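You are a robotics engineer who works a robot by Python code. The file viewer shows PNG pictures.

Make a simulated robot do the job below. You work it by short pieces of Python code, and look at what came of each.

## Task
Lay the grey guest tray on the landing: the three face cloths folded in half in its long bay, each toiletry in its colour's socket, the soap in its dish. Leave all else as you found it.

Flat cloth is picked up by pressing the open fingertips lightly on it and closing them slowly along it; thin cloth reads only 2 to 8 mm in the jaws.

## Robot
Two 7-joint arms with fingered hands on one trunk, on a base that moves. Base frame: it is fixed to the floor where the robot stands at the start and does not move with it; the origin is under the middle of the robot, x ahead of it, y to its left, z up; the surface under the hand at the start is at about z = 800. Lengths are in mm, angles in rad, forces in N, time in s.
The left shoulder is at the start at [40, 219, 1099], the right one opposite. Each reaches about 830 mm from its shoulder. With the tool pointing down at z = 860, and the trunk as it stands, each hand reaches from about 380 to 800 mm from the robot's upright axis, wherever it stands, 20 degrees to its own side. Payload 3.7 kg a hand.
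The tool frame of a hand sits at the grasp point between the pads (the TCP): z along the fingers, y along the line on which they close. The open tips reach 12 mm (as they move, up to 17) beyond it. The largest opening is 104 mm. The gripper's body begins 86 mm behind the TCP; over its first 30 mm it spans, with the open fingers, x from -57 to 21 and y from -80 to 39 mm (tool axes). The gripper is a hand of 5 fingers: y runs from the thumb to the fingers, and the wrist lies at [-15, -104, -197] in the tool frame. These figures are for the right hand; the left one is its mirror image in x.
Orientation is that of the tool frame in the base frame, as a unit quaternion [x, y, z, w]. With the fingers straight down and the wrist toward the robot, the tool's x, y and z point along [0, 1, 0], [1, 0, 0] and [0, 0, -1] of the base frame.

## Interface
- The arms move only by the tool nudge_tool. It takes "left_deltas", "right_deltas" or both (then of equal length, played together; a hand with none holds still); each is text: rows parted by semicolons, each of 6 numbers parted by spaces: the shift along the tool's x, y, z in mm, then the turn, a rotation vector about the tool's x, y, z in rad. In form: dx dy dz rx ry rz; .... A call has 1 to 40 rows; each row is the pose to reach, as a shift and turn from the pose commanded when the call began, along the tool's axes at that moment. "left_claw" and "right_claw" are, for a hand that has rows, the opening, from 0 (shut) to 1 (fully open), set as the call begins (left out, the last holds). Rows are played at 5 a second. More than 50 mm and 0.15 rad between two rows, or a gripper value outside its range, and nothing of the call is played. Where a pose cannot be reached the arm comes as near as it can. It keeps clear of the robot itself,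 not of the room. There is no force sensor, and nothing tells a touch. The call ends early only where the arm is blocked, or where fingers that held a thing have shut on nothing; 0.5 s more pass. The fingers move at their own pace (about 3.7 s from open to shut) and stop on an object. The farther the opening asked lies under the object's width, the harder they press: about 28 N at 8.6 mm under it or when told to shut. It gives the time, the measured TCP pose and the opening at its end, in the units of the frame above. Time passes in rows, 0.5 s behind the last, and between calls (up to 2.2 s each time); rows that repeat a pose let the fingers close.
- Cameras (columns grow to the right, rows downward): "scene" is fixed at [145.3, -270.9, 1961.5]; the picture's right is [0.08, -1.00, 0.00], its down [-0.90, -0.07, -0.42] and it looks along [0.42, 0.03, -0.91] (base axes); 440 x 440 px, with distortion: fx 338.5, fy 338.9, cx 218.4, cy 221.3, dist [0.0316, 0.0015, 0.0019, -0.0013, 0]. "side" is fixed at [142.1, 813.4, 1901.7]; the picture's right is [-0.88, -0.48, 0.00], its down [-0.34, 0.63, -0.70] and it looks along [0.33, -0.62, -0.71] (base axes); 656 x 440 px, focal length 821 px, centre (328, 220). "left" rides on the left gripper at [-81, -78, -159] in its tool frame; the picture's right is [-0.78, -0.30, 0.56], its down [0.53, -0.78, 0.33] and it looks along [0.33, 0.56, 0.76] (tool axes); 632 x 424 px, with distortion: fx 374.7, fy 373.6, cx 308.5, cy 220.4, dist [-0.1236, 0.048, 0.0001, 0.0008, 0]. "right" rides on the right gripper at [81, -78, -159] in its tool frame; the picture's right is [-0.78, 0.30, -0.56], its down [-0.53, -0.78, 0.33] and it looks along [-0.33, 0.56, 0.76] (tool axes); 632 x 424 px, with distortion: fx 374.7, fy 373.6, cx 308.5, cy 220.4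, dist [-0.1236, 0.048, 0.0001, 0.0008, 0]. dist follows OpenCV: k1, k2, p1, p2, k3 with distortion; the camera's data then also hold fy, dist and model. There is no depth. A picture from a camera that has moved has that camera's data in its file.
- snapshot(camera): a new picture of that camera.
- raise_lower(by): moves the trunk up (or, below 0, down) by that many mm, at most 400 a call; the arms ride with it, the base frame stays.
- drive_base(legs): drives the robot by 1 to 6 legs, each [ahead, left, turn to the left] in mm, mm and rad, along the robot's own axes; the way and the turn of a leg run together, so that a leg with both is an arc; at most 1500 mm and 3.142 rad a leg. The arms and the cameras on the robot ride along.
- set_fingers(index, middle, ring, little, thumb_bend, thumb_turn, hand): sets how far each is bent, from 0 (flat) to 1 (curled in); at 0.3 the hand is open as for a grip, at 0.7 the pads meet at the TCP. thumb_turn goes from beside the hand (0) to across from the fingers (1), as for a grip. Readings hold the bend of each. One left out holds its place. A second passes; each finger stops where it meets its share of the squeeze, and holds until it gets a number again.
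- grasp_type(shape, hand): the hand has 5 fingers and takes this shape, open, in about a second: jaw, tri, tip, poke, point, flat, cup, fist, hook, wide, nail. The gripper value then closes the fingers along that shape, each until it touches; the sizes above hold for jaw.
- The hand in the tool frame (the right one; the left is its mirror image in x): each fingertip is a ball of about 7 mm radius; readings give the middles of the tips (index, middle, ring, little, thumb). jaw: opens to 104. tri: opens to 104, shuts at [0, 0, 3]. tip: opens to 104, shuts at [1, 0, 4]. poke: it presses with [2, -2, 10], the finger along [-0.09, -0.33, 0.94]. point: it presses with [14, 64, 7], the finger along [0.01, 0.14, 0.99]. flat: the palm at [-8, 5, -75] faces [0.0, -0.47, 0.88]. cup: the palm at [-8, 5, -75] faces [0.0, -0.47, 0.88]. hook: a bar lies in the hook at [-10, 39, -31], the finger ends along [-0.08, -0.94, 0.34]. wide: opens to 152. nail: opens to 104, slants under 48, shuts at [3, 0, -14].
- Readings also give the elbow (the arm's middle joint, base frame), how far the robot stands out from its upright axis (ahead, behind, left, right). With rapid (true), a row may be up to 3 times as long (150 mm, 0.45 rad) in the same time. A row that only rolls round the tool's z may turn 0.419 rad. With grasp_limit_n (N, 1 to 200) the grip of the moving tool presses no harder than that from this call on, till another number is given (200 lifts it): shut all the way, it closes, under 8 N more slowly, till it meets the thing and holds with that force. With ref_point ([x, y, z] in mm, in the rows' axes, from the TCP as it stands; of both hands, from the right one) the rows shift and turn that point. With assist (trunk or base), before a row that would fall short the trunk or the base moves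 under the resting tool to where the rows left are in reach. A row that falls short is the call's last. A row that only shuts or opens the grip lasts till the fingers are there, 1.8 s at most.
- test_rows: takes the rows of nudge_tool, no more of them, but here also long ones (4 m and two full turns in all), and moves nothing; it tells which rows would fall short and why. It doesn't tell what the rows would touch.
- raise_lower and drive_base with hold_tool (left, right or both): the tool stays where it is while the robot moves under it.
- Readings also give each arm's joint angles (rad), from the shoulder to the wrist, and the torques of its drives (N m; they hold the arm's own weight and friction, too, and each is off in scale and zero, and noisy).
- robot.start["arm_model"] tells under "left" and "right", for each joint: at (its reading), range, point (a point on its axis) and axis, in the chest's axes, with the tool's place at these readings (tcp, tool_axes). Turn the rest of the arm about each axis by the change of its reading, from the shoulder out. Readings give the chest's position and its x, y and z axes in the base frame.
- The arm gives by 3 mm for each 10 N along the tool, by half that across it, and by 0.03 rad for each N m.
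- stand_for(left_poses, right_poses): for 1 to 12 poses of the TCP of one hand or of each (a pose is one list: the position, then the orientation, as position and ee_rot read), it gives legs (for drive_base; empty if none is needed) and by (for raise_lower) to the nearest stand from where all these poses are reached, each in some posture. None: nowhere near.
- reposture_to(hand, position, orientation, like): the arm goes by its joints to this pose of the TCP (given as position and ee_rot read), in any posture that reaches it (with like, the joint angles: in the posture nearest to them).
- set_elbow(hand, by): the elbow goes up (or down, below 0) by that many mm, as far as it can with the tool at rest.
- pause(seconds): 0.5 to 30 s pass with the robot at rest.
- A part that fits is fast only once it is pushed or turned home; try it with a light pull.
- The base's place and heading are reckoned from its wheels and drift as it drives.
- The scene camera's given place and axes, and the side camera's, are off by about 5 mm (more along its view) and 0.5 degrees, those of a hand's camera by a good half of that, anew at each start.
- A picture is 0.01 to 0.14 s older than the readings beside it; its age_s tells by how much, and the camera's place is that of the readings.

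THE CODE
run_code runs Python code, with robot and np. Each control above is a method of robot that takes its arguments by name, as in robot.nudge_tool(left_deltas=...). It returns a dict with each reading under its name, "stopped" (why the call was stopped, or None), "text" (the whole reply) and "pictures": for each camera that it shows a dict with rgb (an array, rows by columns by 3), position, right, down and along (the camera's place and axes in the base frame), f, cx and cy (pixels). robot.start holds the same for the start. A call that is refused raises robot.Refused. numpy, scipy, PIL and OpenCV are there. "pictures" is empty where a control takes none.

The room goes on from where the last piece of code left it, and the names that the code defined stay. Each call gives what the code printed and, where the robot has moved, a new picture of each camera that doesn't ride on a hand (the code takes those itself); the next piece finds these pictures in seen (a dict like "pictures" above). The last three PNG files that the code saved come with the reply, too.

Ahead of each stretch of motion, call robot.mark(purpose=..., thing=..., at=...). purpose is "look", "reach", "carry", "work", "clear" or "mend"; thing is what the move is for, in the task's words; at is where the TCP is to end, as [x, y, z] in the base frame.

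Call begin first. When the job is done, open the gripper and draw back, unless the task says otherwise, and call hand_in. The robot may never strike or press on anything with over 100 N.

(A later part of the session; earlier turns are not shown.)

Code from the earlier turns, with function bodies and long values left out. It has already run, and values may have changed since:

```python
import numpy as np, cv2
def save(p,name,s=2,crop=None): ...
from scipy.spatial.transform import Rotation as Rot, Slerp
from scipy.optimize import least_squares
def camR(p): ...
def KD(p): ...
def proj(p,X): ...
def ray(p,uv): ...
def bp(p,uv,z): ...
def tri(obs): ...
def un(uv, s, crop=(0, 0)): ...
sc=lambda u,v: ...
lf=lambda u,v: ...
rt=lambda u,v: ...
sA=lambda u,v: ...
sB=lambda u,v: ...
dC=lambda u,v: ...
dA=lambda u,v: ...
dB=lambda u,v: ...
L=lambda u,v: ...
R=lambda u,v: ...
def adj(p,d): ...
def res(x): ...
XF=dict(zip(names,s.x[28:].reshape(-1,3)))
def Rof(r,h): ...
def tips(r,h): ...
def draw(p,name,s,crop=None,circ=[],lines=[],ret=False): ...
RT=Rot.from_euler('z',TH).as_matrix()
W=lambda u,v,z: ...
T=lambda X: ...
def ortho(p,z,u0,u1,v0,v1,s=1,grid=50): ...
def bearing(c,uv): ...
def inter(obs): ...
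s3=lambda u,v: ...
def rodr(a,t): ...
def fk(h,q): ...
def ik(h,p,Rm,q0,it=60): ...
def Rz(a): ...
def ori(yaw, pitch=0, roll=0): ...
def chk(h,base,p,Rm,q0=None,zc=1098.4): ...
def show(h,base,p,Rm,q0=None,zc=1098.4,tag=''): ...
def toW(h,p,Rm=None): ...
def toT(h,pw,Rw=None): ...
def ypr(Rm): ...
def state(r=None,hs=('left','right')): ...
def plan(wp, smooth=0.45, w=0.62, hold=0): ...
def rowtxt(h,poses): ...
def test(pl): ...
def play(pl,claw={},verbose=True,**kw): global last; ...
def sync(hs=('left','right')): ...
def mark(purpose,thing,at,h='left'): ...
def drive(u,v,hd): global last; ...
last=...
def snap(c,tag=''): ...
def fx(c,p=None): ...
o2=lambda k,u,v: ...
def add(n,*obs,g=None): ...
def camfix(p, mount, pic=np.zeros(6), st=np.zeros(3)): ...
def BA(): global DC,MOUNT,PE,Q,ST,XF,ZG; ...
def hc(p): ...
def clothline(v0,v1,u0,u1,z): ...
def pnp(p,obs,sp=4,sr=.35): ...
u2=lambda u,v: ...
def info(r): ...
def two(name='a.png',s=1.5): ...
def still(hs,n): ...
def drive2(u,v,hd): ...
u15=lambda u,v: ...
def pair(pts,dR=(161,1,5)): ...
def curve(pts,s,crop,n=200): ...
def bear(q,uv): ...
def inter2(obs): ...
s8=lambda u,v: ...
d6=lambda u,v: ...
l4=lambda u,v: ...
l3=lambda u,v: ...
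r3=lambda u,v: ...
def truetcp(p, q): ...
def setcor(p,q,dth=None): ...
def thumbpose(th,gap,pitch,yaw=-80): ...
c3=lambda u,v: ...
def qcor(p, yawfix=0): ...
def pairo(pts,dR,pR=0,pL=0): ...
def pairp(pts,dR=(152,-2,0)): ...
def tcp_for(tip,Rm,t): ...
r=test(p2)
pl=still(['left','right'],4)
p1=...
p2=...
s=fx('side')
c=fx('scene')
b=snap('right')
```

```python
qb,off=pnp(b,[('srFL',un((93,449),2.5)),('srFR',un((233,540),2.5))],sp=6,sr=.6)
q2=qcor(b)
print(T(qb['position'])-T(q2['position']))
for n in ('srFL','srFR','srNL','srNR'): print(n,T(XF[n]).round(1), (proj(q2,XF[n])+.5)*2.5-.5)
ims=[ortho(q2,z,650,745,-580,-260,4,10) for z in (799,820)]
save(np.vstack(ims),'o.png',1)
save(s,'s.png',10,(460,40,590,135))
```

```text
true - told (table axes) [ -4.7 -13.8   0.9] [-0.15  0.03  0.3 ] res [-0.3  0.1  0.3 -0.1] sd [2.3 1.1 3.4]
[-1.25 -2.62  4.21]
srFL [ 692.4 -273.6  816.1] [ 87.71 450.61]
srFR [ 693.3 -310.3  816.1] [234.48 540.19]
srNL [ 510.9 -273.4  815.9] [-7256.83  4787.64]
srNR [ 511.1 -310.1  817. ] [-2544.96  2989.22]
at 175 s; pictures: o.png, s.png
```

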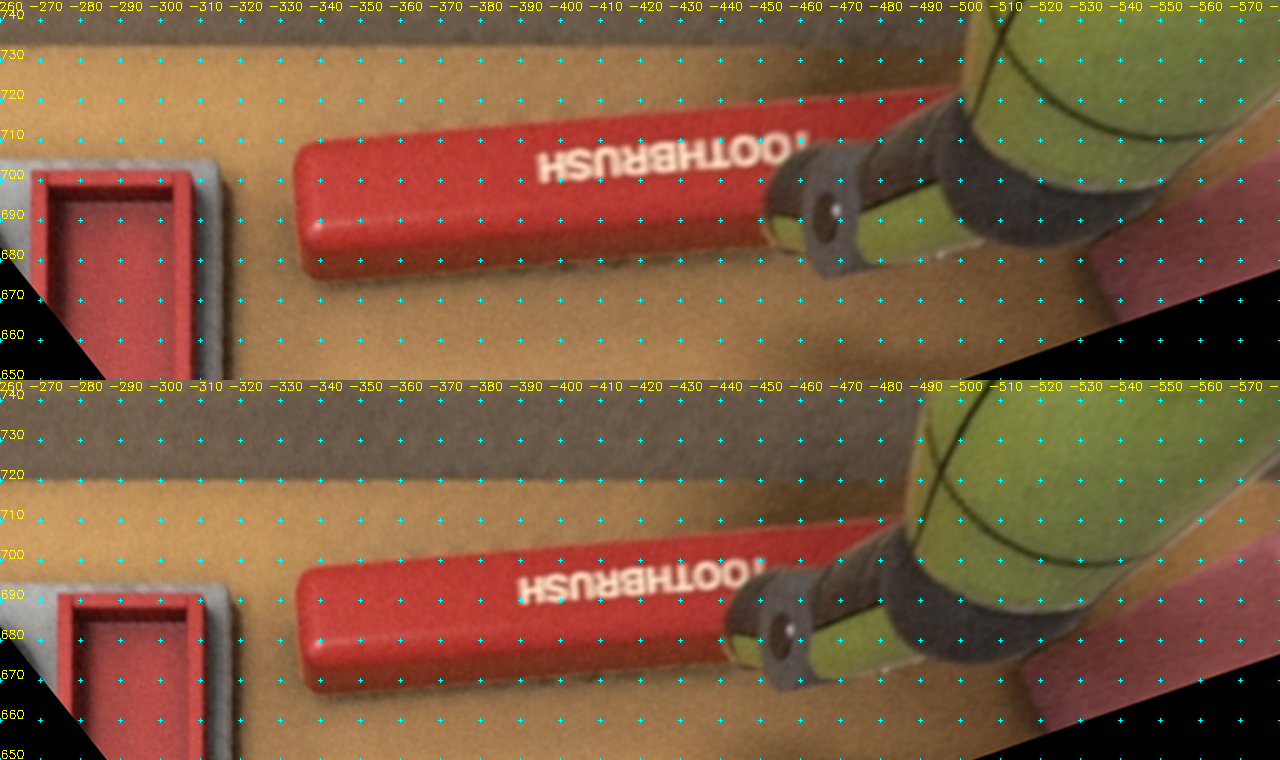

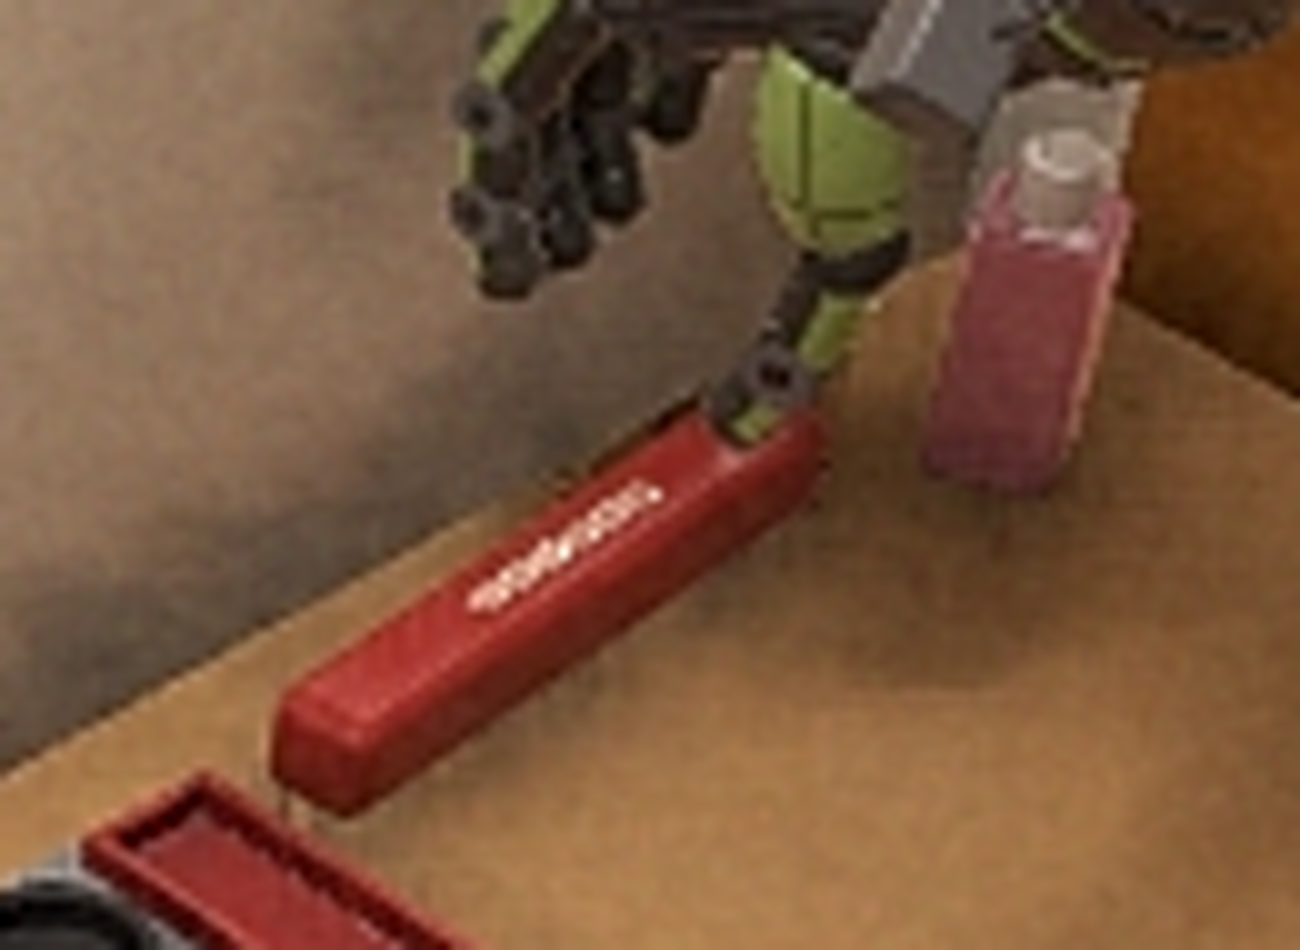

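```python
cs=(460,40,590,135)
for n,l,sd in [('H',(522,719),(472,606)),('T',(722,808),(660,489)),('cap',(1119,1011),(1067,153)),('bodyTL',(1040,962),(985,228)),('bodyBL',(874,990),(925,470))]:
    X,res=tri([(q2,un(l,2.5)),(s,un(sd,10,cs))]); print(n,T(X).round(1),res)
print(T(bp(s,un((925,472),10,cs),799)).round(1),T(bp(s,un((1045,495),10,cs),799)).round(1),T(bp(s,un((1075,455),10,cs),799)).round(1),T(bp(q2,un((874,990),2.5),799)).round(1))
save(b,'b.png',7,(330,360,490,424))
save(c,'c.png',12,(300,260,400,325))
```

```text
H [ 690.2 -389.6  823.2] [array([ 0.1, -0.5]), array([0.1, 0.1])]
T [ 693.2 -448.7  827.1] [array([-0.5,  3.6]), array([-0.9, -0.6])]
cap [ 673.9 -548.2  879.9] [array([0.8, 0.1]), array([-0.1,  0.2])]
bodyTL [ 692.9 -552.6  848.7] [array([0.6, 0.4]), array([-0.2,  0.1])]
bodyBL [ 684.4 -537.6  794.9] [array([0.5, 0.9]), array([-0.3,  0. ])]
[ 680.3 -532.7  799. ] [ 657.7 -546.9  799. ] [ 663.3 -564.   799. ] [ 683.1 -533.6  799. ]
at 175 s; pictures: b.png, c.png
```

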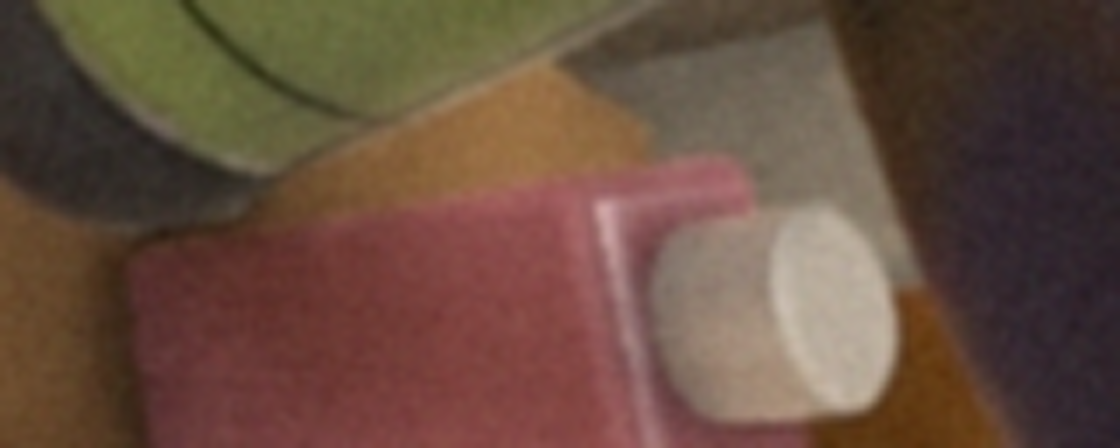

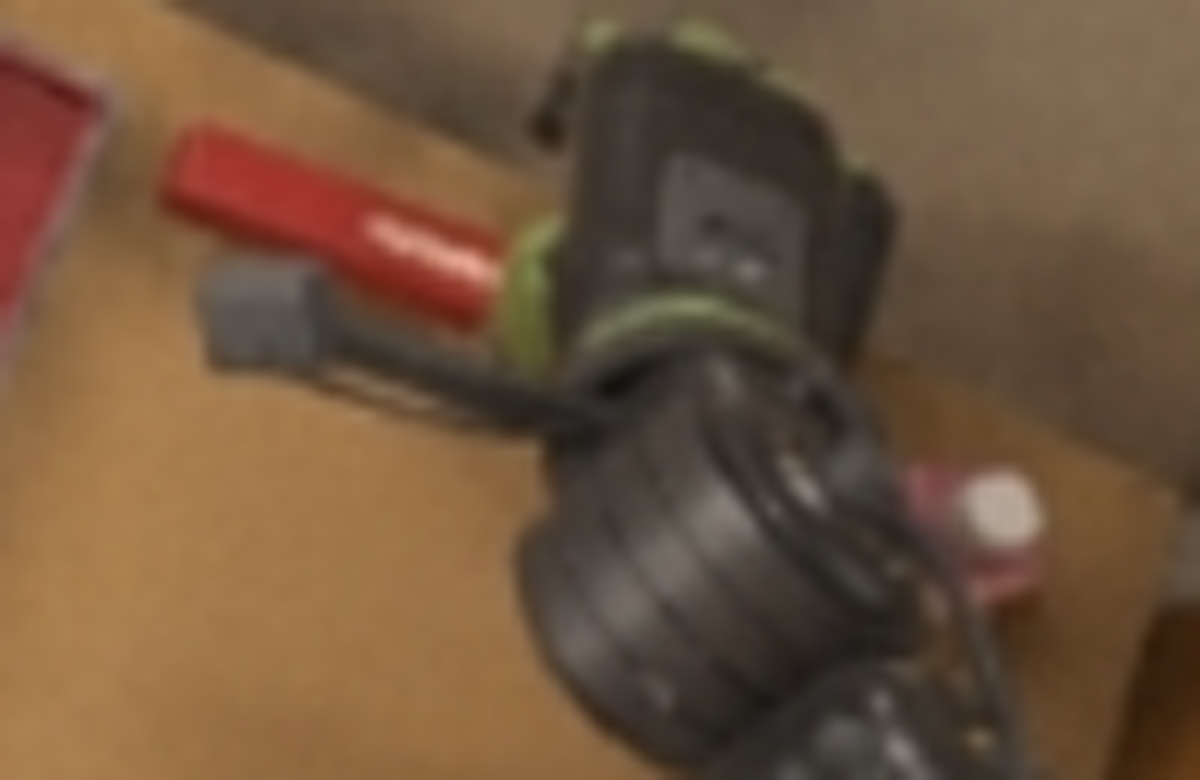

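```python
def meas(h,r=None):
    r=r or last; return toT(h,np.array(r[h+'_position']),Rof(r,h))
Rr=ori(4.3,4.6)
pl=plan({'right':[((689.5,-421,850),Rr,90),((689.5,-421,816.5),Rr,60)]},smooth=.3)
mark('reach','red toothbrush case',(692,-419.5,818),'right')
play(pl,{'right':.38})
b=snap('right'); save(b,'b.png',2.5)
```

```text
right at [ 691.3 -419.   818.2] ypr [ 4.5  4.8 -0. ] meas-cmd [1.8 2.  1.7] [ 0.2  0.2 -0. ] gap 39.8 q [ 1.66  0.78 -1.98  1.7   0.87 -0.81  1.21] elbow [ 390. -637. 1108.]
base [ 112.6 -209.8] 0.29 chest z 1093.2 t 176.5 stopped None
at 176 s; pictures: scene, side, b.png
```

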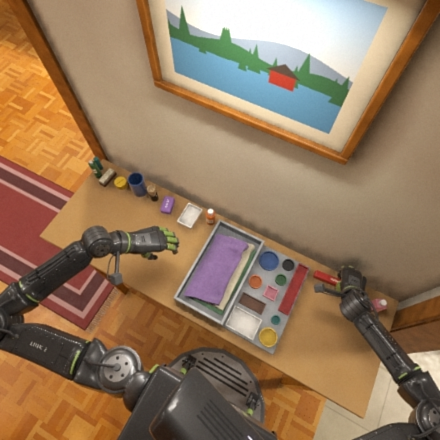

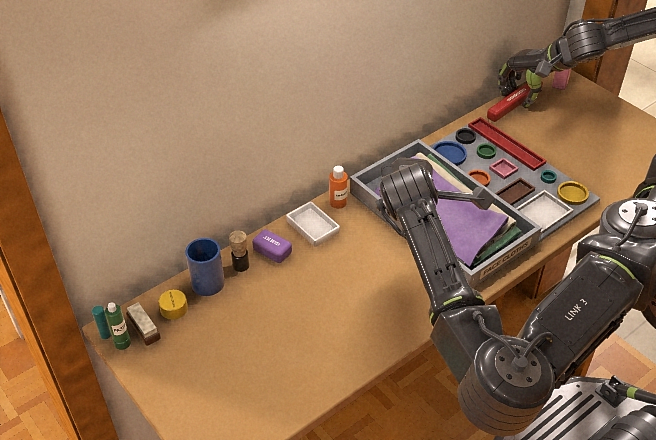

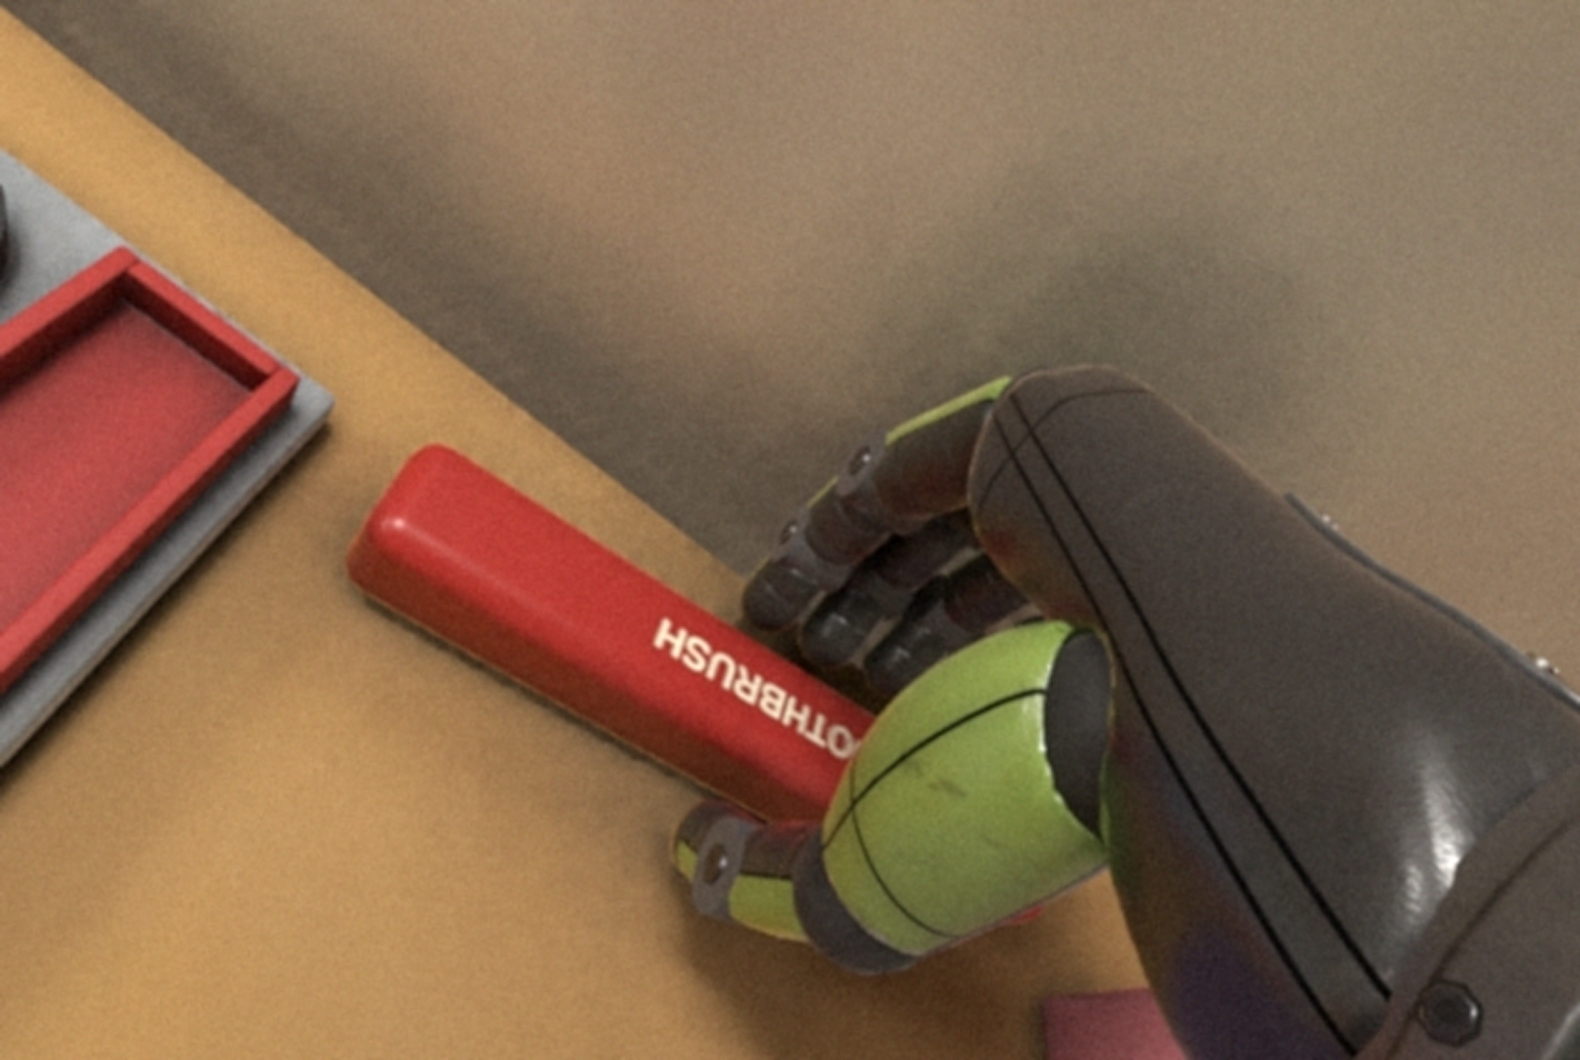

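```python
b0=b
r=play(still(['right'],1),{'right':0},grasp_limit_n=10)
print(last['right_fingertips'], r['text'][:500])
b=snap('right'); save(b,'b.png',2.5)
```

```text
right at [ 691.3 -418.9  818.5] ypr [ 4.5  4.9 -0.1] meas-cmd [1.8 2.1 2. ] [ 0.2  0.3 -0.1] gap 20.0 q [ 1.67  0.78 -1.98  1.7   0.87 -0.82  1.21] elbow [ 390. -637. 1108.]
base [ 112.6 -209.8] 0.29 chest z 1093.2 t 178.1 stopped None
[[6.1, 17.6, 4.5], [-11.5, 15.9, 4.2], [-27.6, 15.3, -0.9], [-43.1, 12.3, -11.6], [1.3, -18.5, 3.0]] clock: 178.1
left_position: [473.6, -71.9, 973.0]
left_ee_rot: [0.974, 0.2, 0.02, 0.104]
left_finger_gap: 45.2
left_shape: jaw
left_bend: [0.52, 0.52, 0.52, 0.52, 0.53, 1.0]
left_fingertips: [[-6.1, 29.9, 3.5], [11.1, 30.1, 4.1], [27.5, 30.9, 0.2], [41.9, 32.5, -11.8], [0.5, -30.9, 3.3]]
left_joint angles: [1.391, 1.794, -1.229, 2.194, 2.056, -0.89, -0.471]
left_joint torques: [2.65, 2.58, 6.73, -1.41, 0.3, 0.83, 0.04]
left_elbow: [213.9, 262.0, 1110.0]
right_position: [486.6, -642.5, 822.0]
rig
at 178 s; pictures: scene, side, b.png
```

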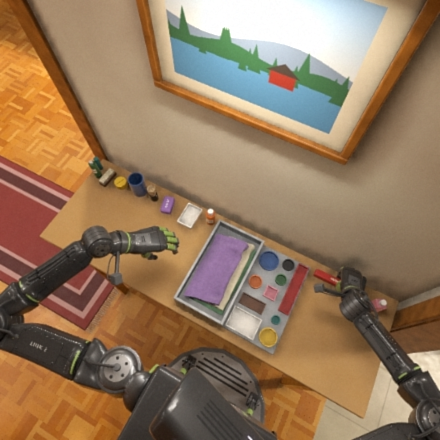

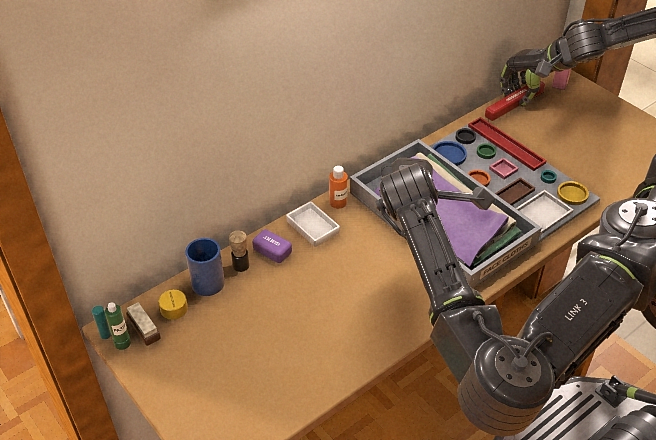

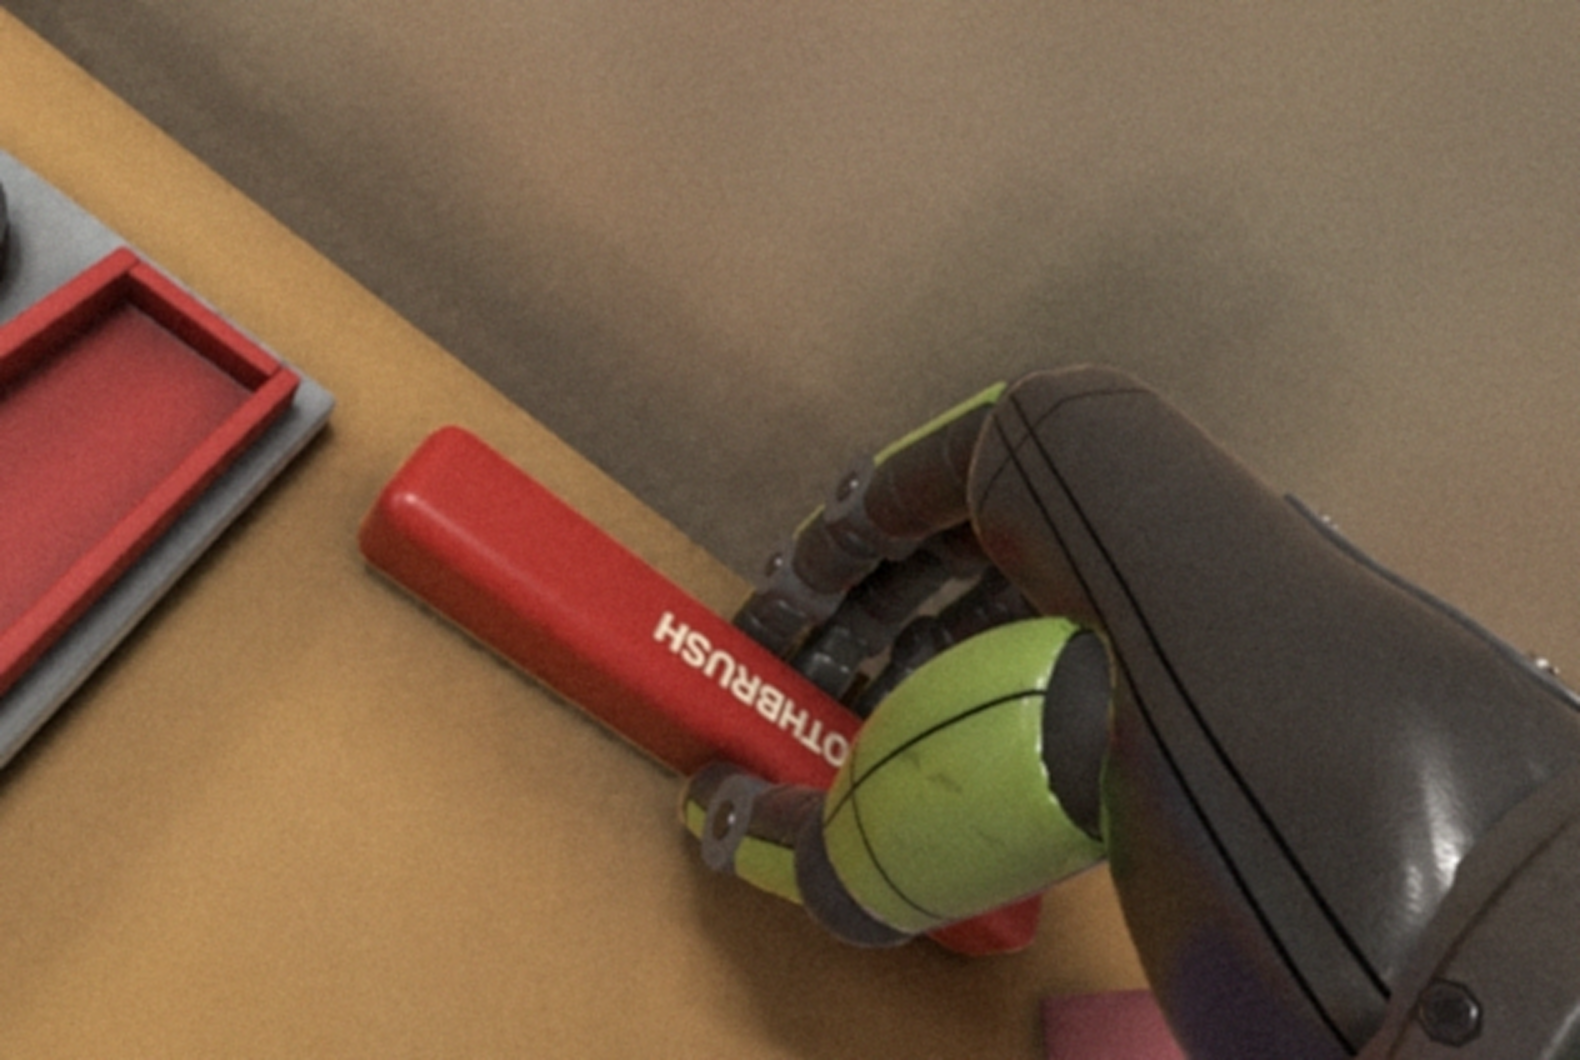

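```python
from scipy.spatial import ConvexHull
_g=np.random.default_rng(0); _k=np.arange(300)+.5; _ph=np.arccos(1-2*_k/300); _th=np.pi*(1+5**.5)*_k
SPH=np.stack([np.cos(_th)*np.sin(_ph),np.sin(_th)*np.sin(_ph),np.cos(_ph)],1); SPH=np.vstack([SPH,np.eye(3),-np.eye(3)])
def rbox(L,Wd,H,r):  # origin: middle of the bottom; L along x
    return np.where(SPH>=0,1,-1)*[L/2-r,Wd/2-r,H/2-r]+SPH*r+[0,0,H/2]
def cyl(D,z0,z1,n=72):
    t=np.arange(n)*2*np.pi/n; c_=np.stack([np.cos(t),np.sin(t),0*t],1)*D/2
    return np.vstack([c_+[0,0,z0],c_+[0,0,z1]])
def put(P,p,yaw=0,tx=0,ty=0): return P@(Rot.from_rotvec(np.radians([tx,ty,0])).as_matrix()@Rz(np.radians(yaw))).T+np.array(p,float)
def undist(q,uv):
    d=ray(q,uv); return np.array([d@q['right'],d@q['down']])/(d@q['along'])*q['f']
def hulld(q,P,uvs):
    X=P@RT.T-q['position']; z=X@q['along']; xy=np.stack([X@q['right']/z,X@q['down']/z],1)*q['f']
    E=ConvexHull(xy).equations; U=np.array([undist(q,uv) for uv in uvs]); return (U@E[:,:2].T+E[:,2]).max(1)
def hullpts(q,P):
    X=P@RT.T-q['position']; z=X@q['along']; xy=np.stack([X@q['right']/z,X@q['down']/z],1)
    V=P[ConvexHull(xy).vertices]; V=np.vstack([np.linspace(V[i],V[(i+1)%len(V)],max(2,int(np.linalg.norm(V[i]-V[(i+1)%len(V)])/4))) for i in range(len(V))])
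    return proj(q,V@RT.T)
def over(q,Ps,name,s=3,crop=None,ret=False):
    H_,W_=q['rgb'].shape[:2]; crop=crop or (0,0,W_,H_)
    im=cv2.resize(q['rgb'][crop[1]:crop[3],crop[0]:crop[2]],None,fx=s,fy=s,interpolation=cv2.INTER_CUBIC).copy()
    for P in Ps:
        uv=(hullpts(q,P)-crop[:2]+.5)*s-.5; uv=uv[np.isfinite(uv).all(1)]
        cv2.polylines(im,[np.round(uv*8).astype(np.int32)],True,(0,255,255),1,cv2.LINE_AA,3)
    if ret: return im
    save(im,name,1)
def fit(f,x0,sd,obs,pr=True):
    x0=np.array(x0,float)
    def res(x):
        M=f(x); return np.r_[(x-x0)/sd,np.concatenate([hulld(q,M[k] if isinstance(M,list) else M,uvs)/.6 for q,k,uvs in obs])]
    s_=least_squares(res,x0,loss='soft_l1',diff_step=None,x_scale=np.minimum(sd,3))
    if pr: print('fit',s_.x.round(1),'sd',np.sqrt(np.diag(np.linalg.inv(s_.jac.T@s_.jac))).round(1),'res',(s_.fun[len(x0):]*.6).round(1))
    return s_.x
def U(pts,s,crop=(0,0)): return [un(p,s,crop) for p in pts]
qg=qcor(b)
f=lambda x: put(rbox(x[3],x[4],x[5],x[6]),(x[0],x[1],799),x[2])
pts=U([(450,425),(472,433),(600,530),(720,617),(362,530),(385,490),(420,443),(375,567),(500,655),(660,760),(975,954),(1025,948),(1041,910),(945,943)],2.5)
xr=fit(f,[692,-419.5,90,169,23,24,4],[5,5,5,3,2,1.5,1.5],[(qg,0,pts)])
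over(qg,[f(xr)],'b.png',3,(100,130,460,410))
```

```text
fit [ 692.2 -418.6   90.2  169.7   25.    25.     4.4] sd [0.4 0.3 0.2 0.8 0.8 0.8 0.8] res [-0.2  0.3 -0.3  0.2 -0.7  0.   1.6 -0.3  0.6 -0.   0.1 -0.  -0.  -0.1]
at 178 s; pictures: b.png
```

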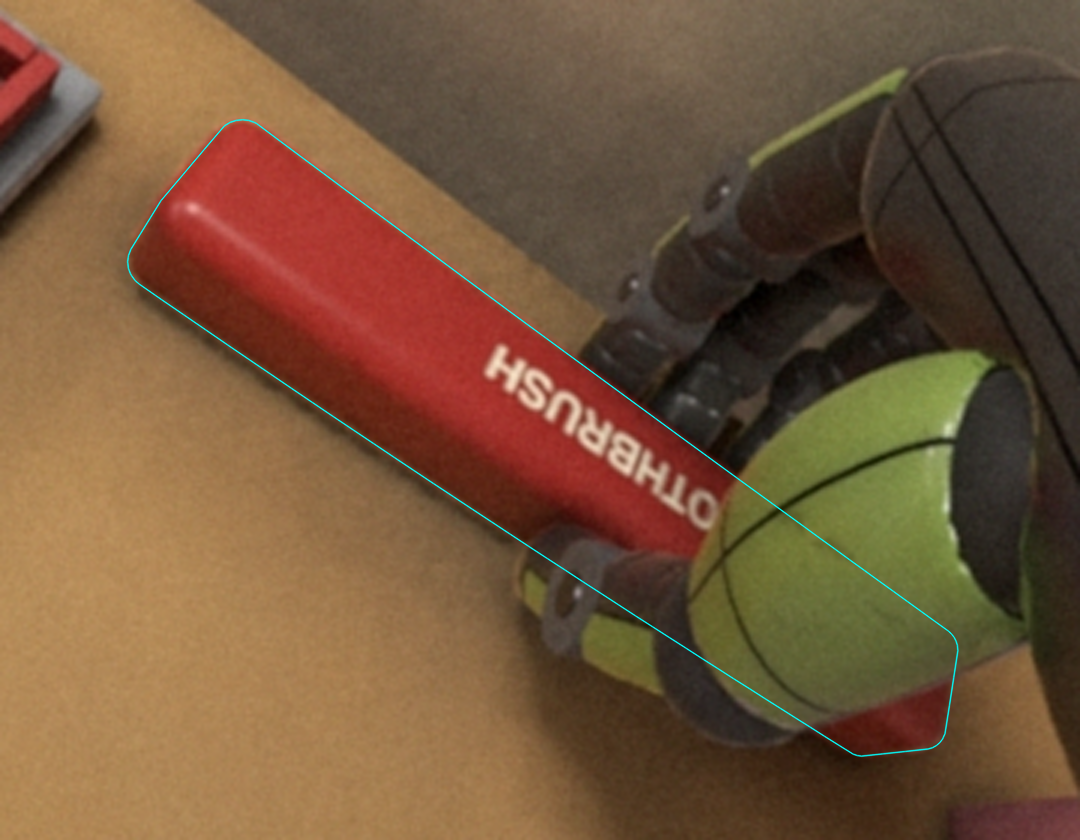

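```python
HELD={}
def grab(h,p,yaw,tx=0,ty=0,q=None,pic=None):
    pt,Rt_=meas(h) if q is None else truetcp(pic,q)
    Ro=Rot.from_rotvec(np.radians([tx,ty,0])).as_matrix()@Rz(np.radians(yaw))
    HELD[h]=(Rt_.T@(np.array(p,float)-pt),Rt_.T@Ro); print('in hand',HELD[h][0].round(1))
def handfor(h,p,yaw):
    Rm=Rz(np.radians(yaw))@HELD[h][1].T; return np.array(p,float)-Rm@HELD[h][0],Rm
def objat(h,pt=None,Rt_=None):
    if pt is None: pt,Rt_=meas(h)
    Ro=Rt_@HELD[h][1]; return pt+Rt_@HELD[h][0],Ro
grab('right',(xr[0],xr[1],799),xr[2])
ph,Rh=handfor('right',(602,-291.8,824),180); print(ph,ypr(Rh))
pl=plan({'right':[((686,-418,850),None,90),((640,-350,875),ori(45,4.8),170),(ph+[-1,-1.5,18],Rh,150),(ph+[-1,-1.5,-1],Rh,60)]},w=.7)
r=test(pl)
if 'every row is in reach' in r['text']:
    mark('carry','red toothbrush case',ph,'right')
    play(pl)
    b=snap('right'); save(b,'b.png',2.5); s=fx('side'); save(s,'s.png',10,(450,80,580,190))
```

```text
in hand [ 0.2 -0.7 19.5]
[ 602.22 -292.72  843.5 ] [94.26  4.93 -0.08]
17 rows: every row is in reach
right fingertips at the last pose, as now bent (base frame): [[450.0, -475.0, 844.0], [466.0, -480.0, 844.0], [482.0, -486.0, 848.0], [495.0, -494.0, 860.0], [444.0, -510.0, 842.0]]
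right at [ 602.5 -292.6  843.5] ypr [94.4  4.6 -0.5] meas-cmd [1.3 1.6 1. ] [ 0.2 -0.3 -0.4] gap 20.9 q [ 1.52  0.64 -1.68  1.46  2.18 -0.99 -1.08] elbow [ 418. -599. 1078.]
base [ 112.6 -209.8] 0.29 chest z 1091.6 t 181.9 stopped None
at 182 s; pictures: scene, side, b.png, s.png
```

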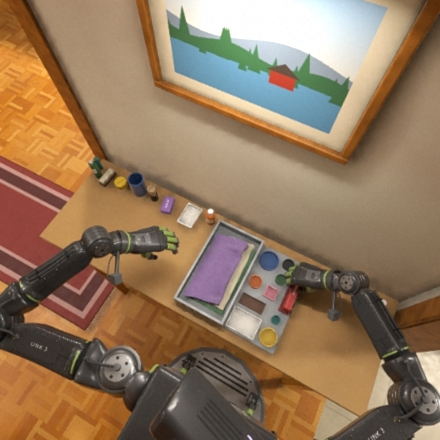

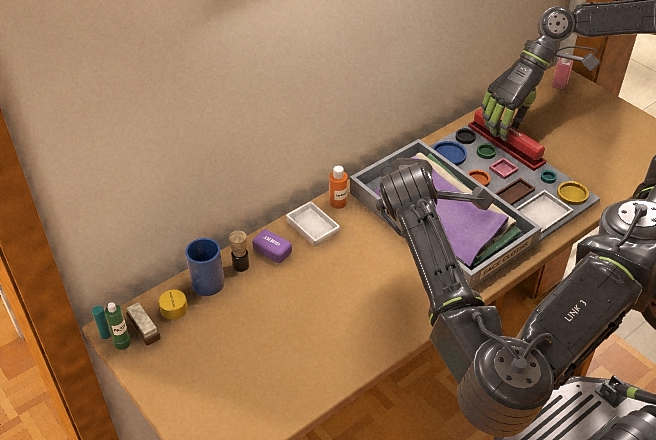

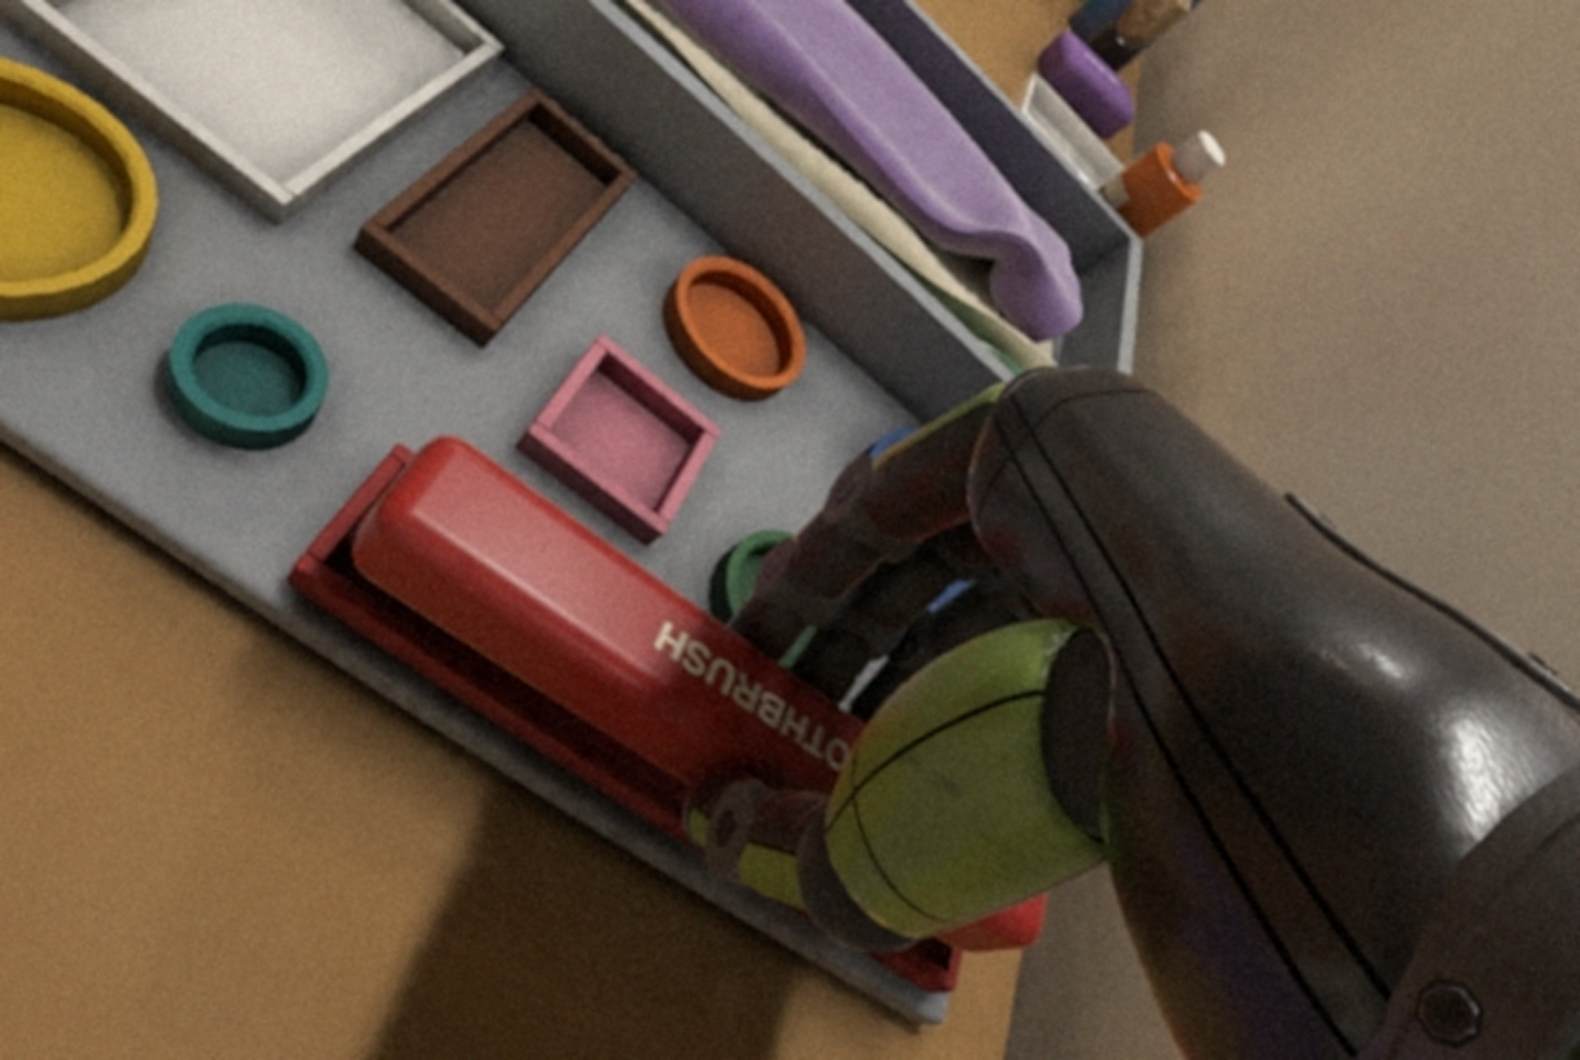

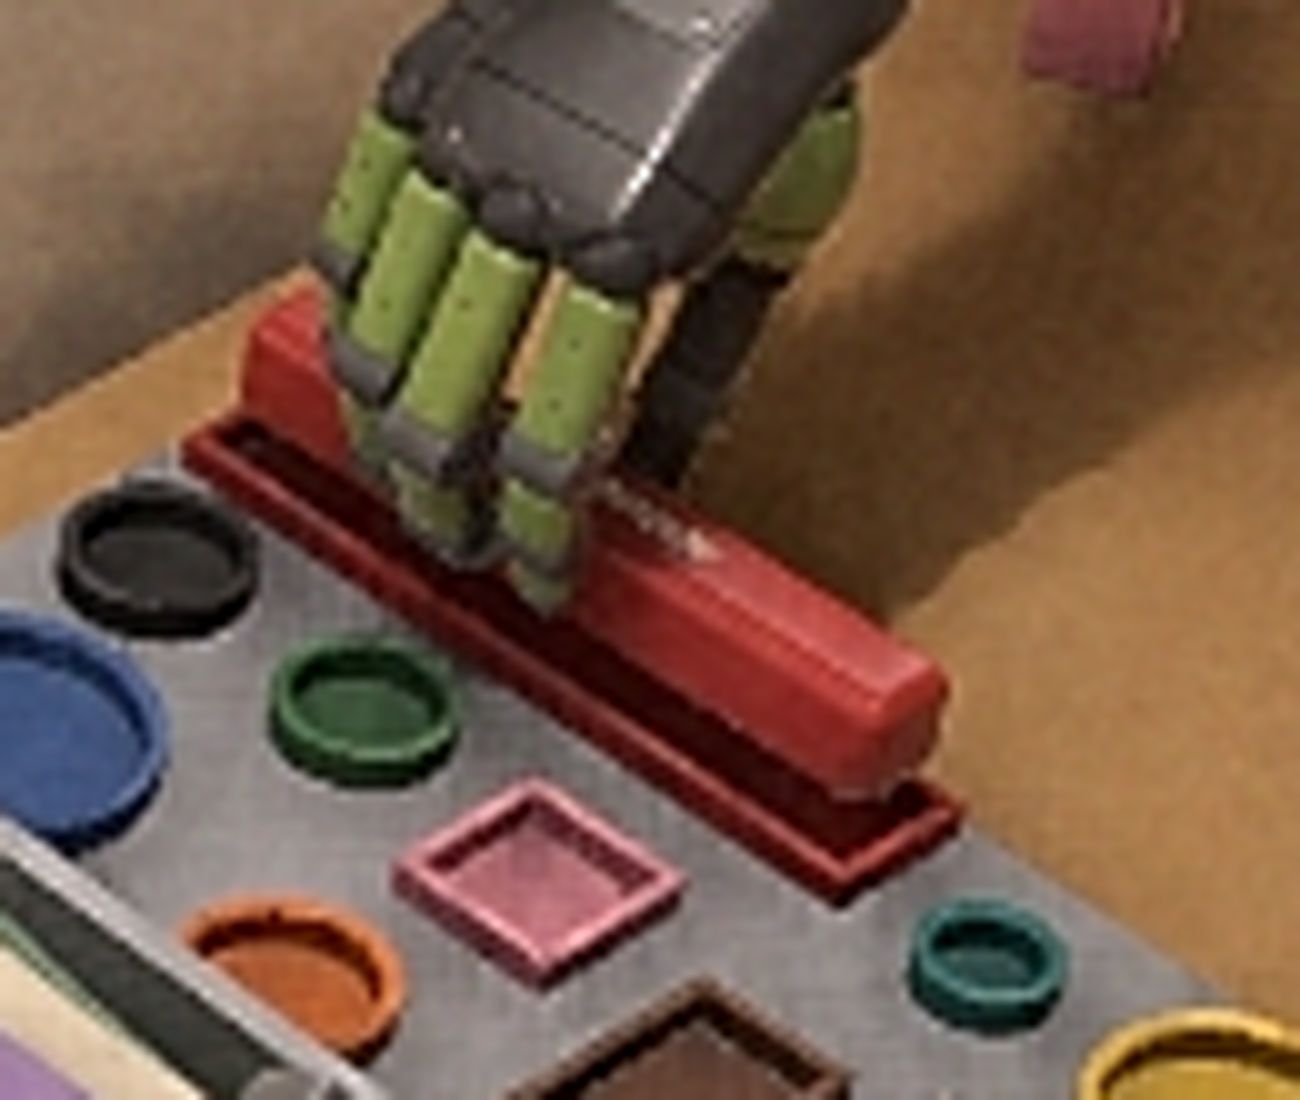

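```python
ob=[('srNL',(402,444)),('srNR',(295,568)),('srFR',(958,976)),('spNL',(602,336)),('spNR',(526,430)),('spFR',(664,531)),('spFL',(720,432)),('sbNR',(362,227)),('sbFR',(496,325)),('sbFL',(638,174)),('sbNL',(534,90)),('swFR',(286,203)),('steal',(249,370)),('sorange',(740,324))]
q,off=pnp(b,[(n,un(p,2.5)) for n,p in ob],sp=8,sr=.8)
pt,Rt_=truetcp(b,q); print(pt.round(1),ypr(Rt_).round(1), meas('right')[0].round(1))
fr=lambda x: put(rbox(169.7,24.5,25,4.4),x[:3],x[3],x[4],x[5])
pts=U([(443,436),(468,443),(600,537),(720,620),(353,548),(378,502),(412,456),(368,580),(500,665),(660,770),(985,951),(1030,945),(1046,910),(950,943)],2.5)
pts2=U([(240,400),(248,335),(300,288),(850,800),(948,690),(930,660),(760,545),(640,665),(750,745),(935,765)],10,(450,80))
xr=fit(fr,[602,-291.8,824,180,0,0],[5,5,2,5,3,3],[(q,0,pts),(s,0,pts2)])
over(q,[fr(xr)],'b.png',3,(100,130,460,410)); over(s,[fr(xr)],'s.png',10,(450,80,580,190))
```

```text
true - told (table axes) [ -4.1 -12.2  -4.9] [ 0.85 -0.24 -1.13] res [-0.7 -1.1  1.  -2.  -0.1  6.4  0.4 -0.6  0.3 -0.6 -0.3  2.1  0.1 -0.2 -1.2 -0.3 -0.7  2.6 -1.5  0.8  0.4 -1.2 -0.   3.   4.3  1.2  0.3 -1.6] sd [0.6 0.7 0.7]
[ 601.4 -293.2  842.1] [94.3  5.4 -0.8] [ 602.5 -292.6  843.5]
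fit [ 601.9 -295.6  823.7  181.3   -2.5   -0.3] sd [0.2 0.4 0.3 0.2 1.7 0.3] res [-0.9  0.4  0.5  1.1 -0.8  0.5  1.3  0.4  0.2  1.5 -0.4  0.3 -0.1  0.2  0.5  0.5  0.6 -0.  -0.7 -0.   0.6  0.1  0.8  0.1]
at 182 s; pictures: b.png, s.png
```

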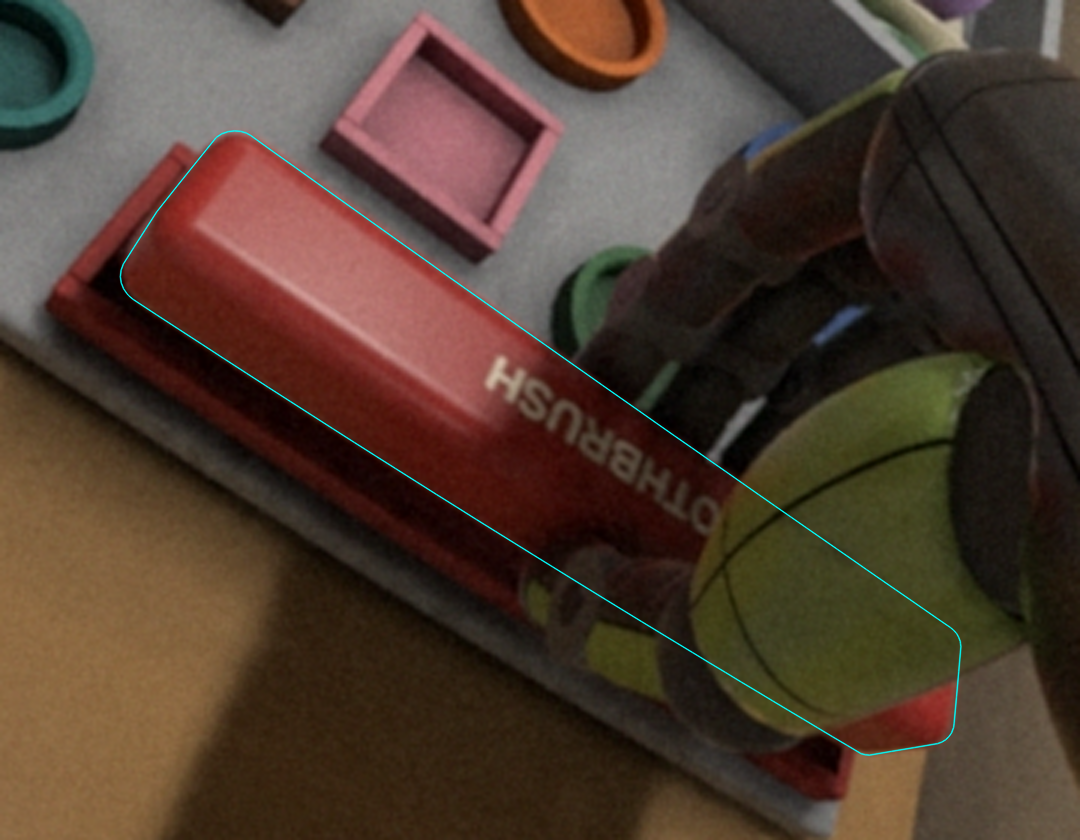

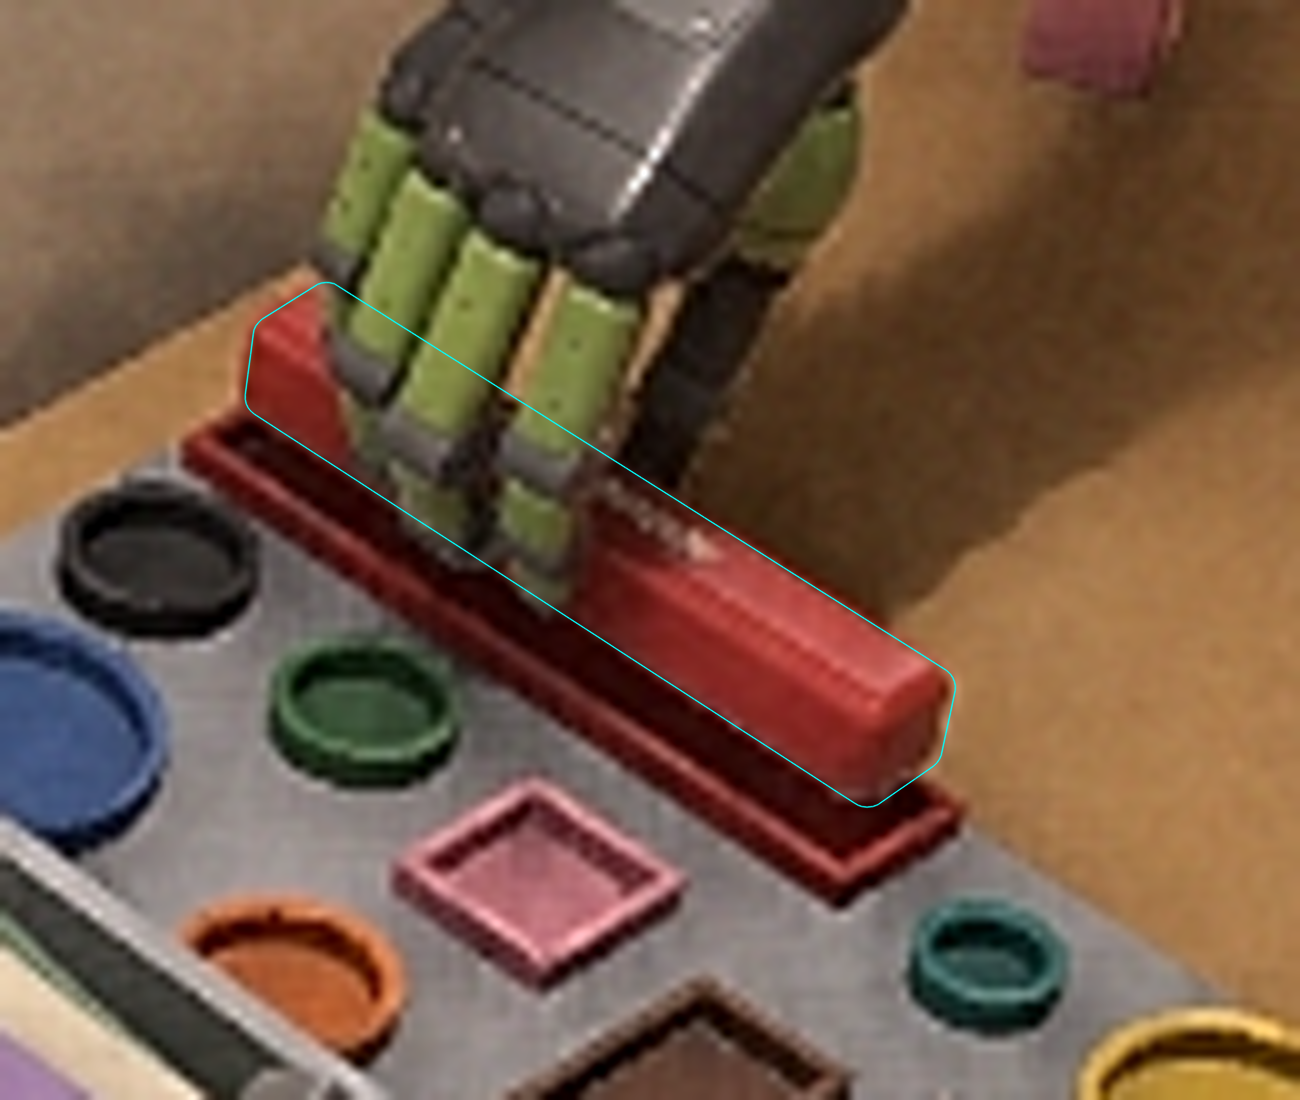

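```python
def circ(c_,D,z,n=48):
    t=np.arange(n)*2*np.pi/n; return np.stack([c_[0]+D/2*np.cos(t),c_[1]+D/2*np.sin(t),np.full(n,z*1.)],1)
def rect(c_,a_,b_,z,n=12):
    V=np.array([[1,1],[1,-1],[-1,-1],[-1,1]])*[a_/2,b_/2]+c_[:2]
    P=np.vstack([np.linspace(V[i],V[(i+1)%4],n,endpoint=False) for i in range(4)]); return np.c_[P,np.full(len(P),z*1.)]
SK={'blue':[651.1,-179.6,72],'black':[670.1,-244.9,42],'green':[610.1,-242.2,40],'orange':[561,-167.8,44],'teal':[481.2,-280.5,32],'yellow':[419.2,-280.7,62],
    'pink':[551.5,-229.8,41,41],'red':[602,-291.8,182,37],'brown':[491.3,-190,38,86],'white':[423.5,-192,71,102]}
def rim(n,d=0,z=816):
    k=np.array(SK[n],float); return circ(k,k[2]-2*d,z) if len(k)==3 else rect(k,k[2]-2*d,k[3]-2*d,z)
def lines(q,Ls,name,s=3,crop=None,hull=[]):
    H_,W_=q['rgb'].shape[:2]; crop=crop or (0,0,W_,H_); im=over(q,hull,'',s,crop,True)
    for L in Ls:
        X=L@RT.T-q['position']; ok=(X@q['along'])>.6*np.linalg.norm(X,axis=1)
        if not ok.all(): continue
        uv=(proj(q,L@RT.T)-crop[:2]+.5)*s-.5
        cv2.polylines(im,[np.round(uv*8).astype(np.int32)],True,(255,255,0),1,cv2.LINE_AA,3)
    save(im,name,1)
lines(q,[rim(n,d) for n in SK for d in (0,4)],'b.png',4,(0,0,420,424))
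```

```text
at 182 s; pictures: b.png
```

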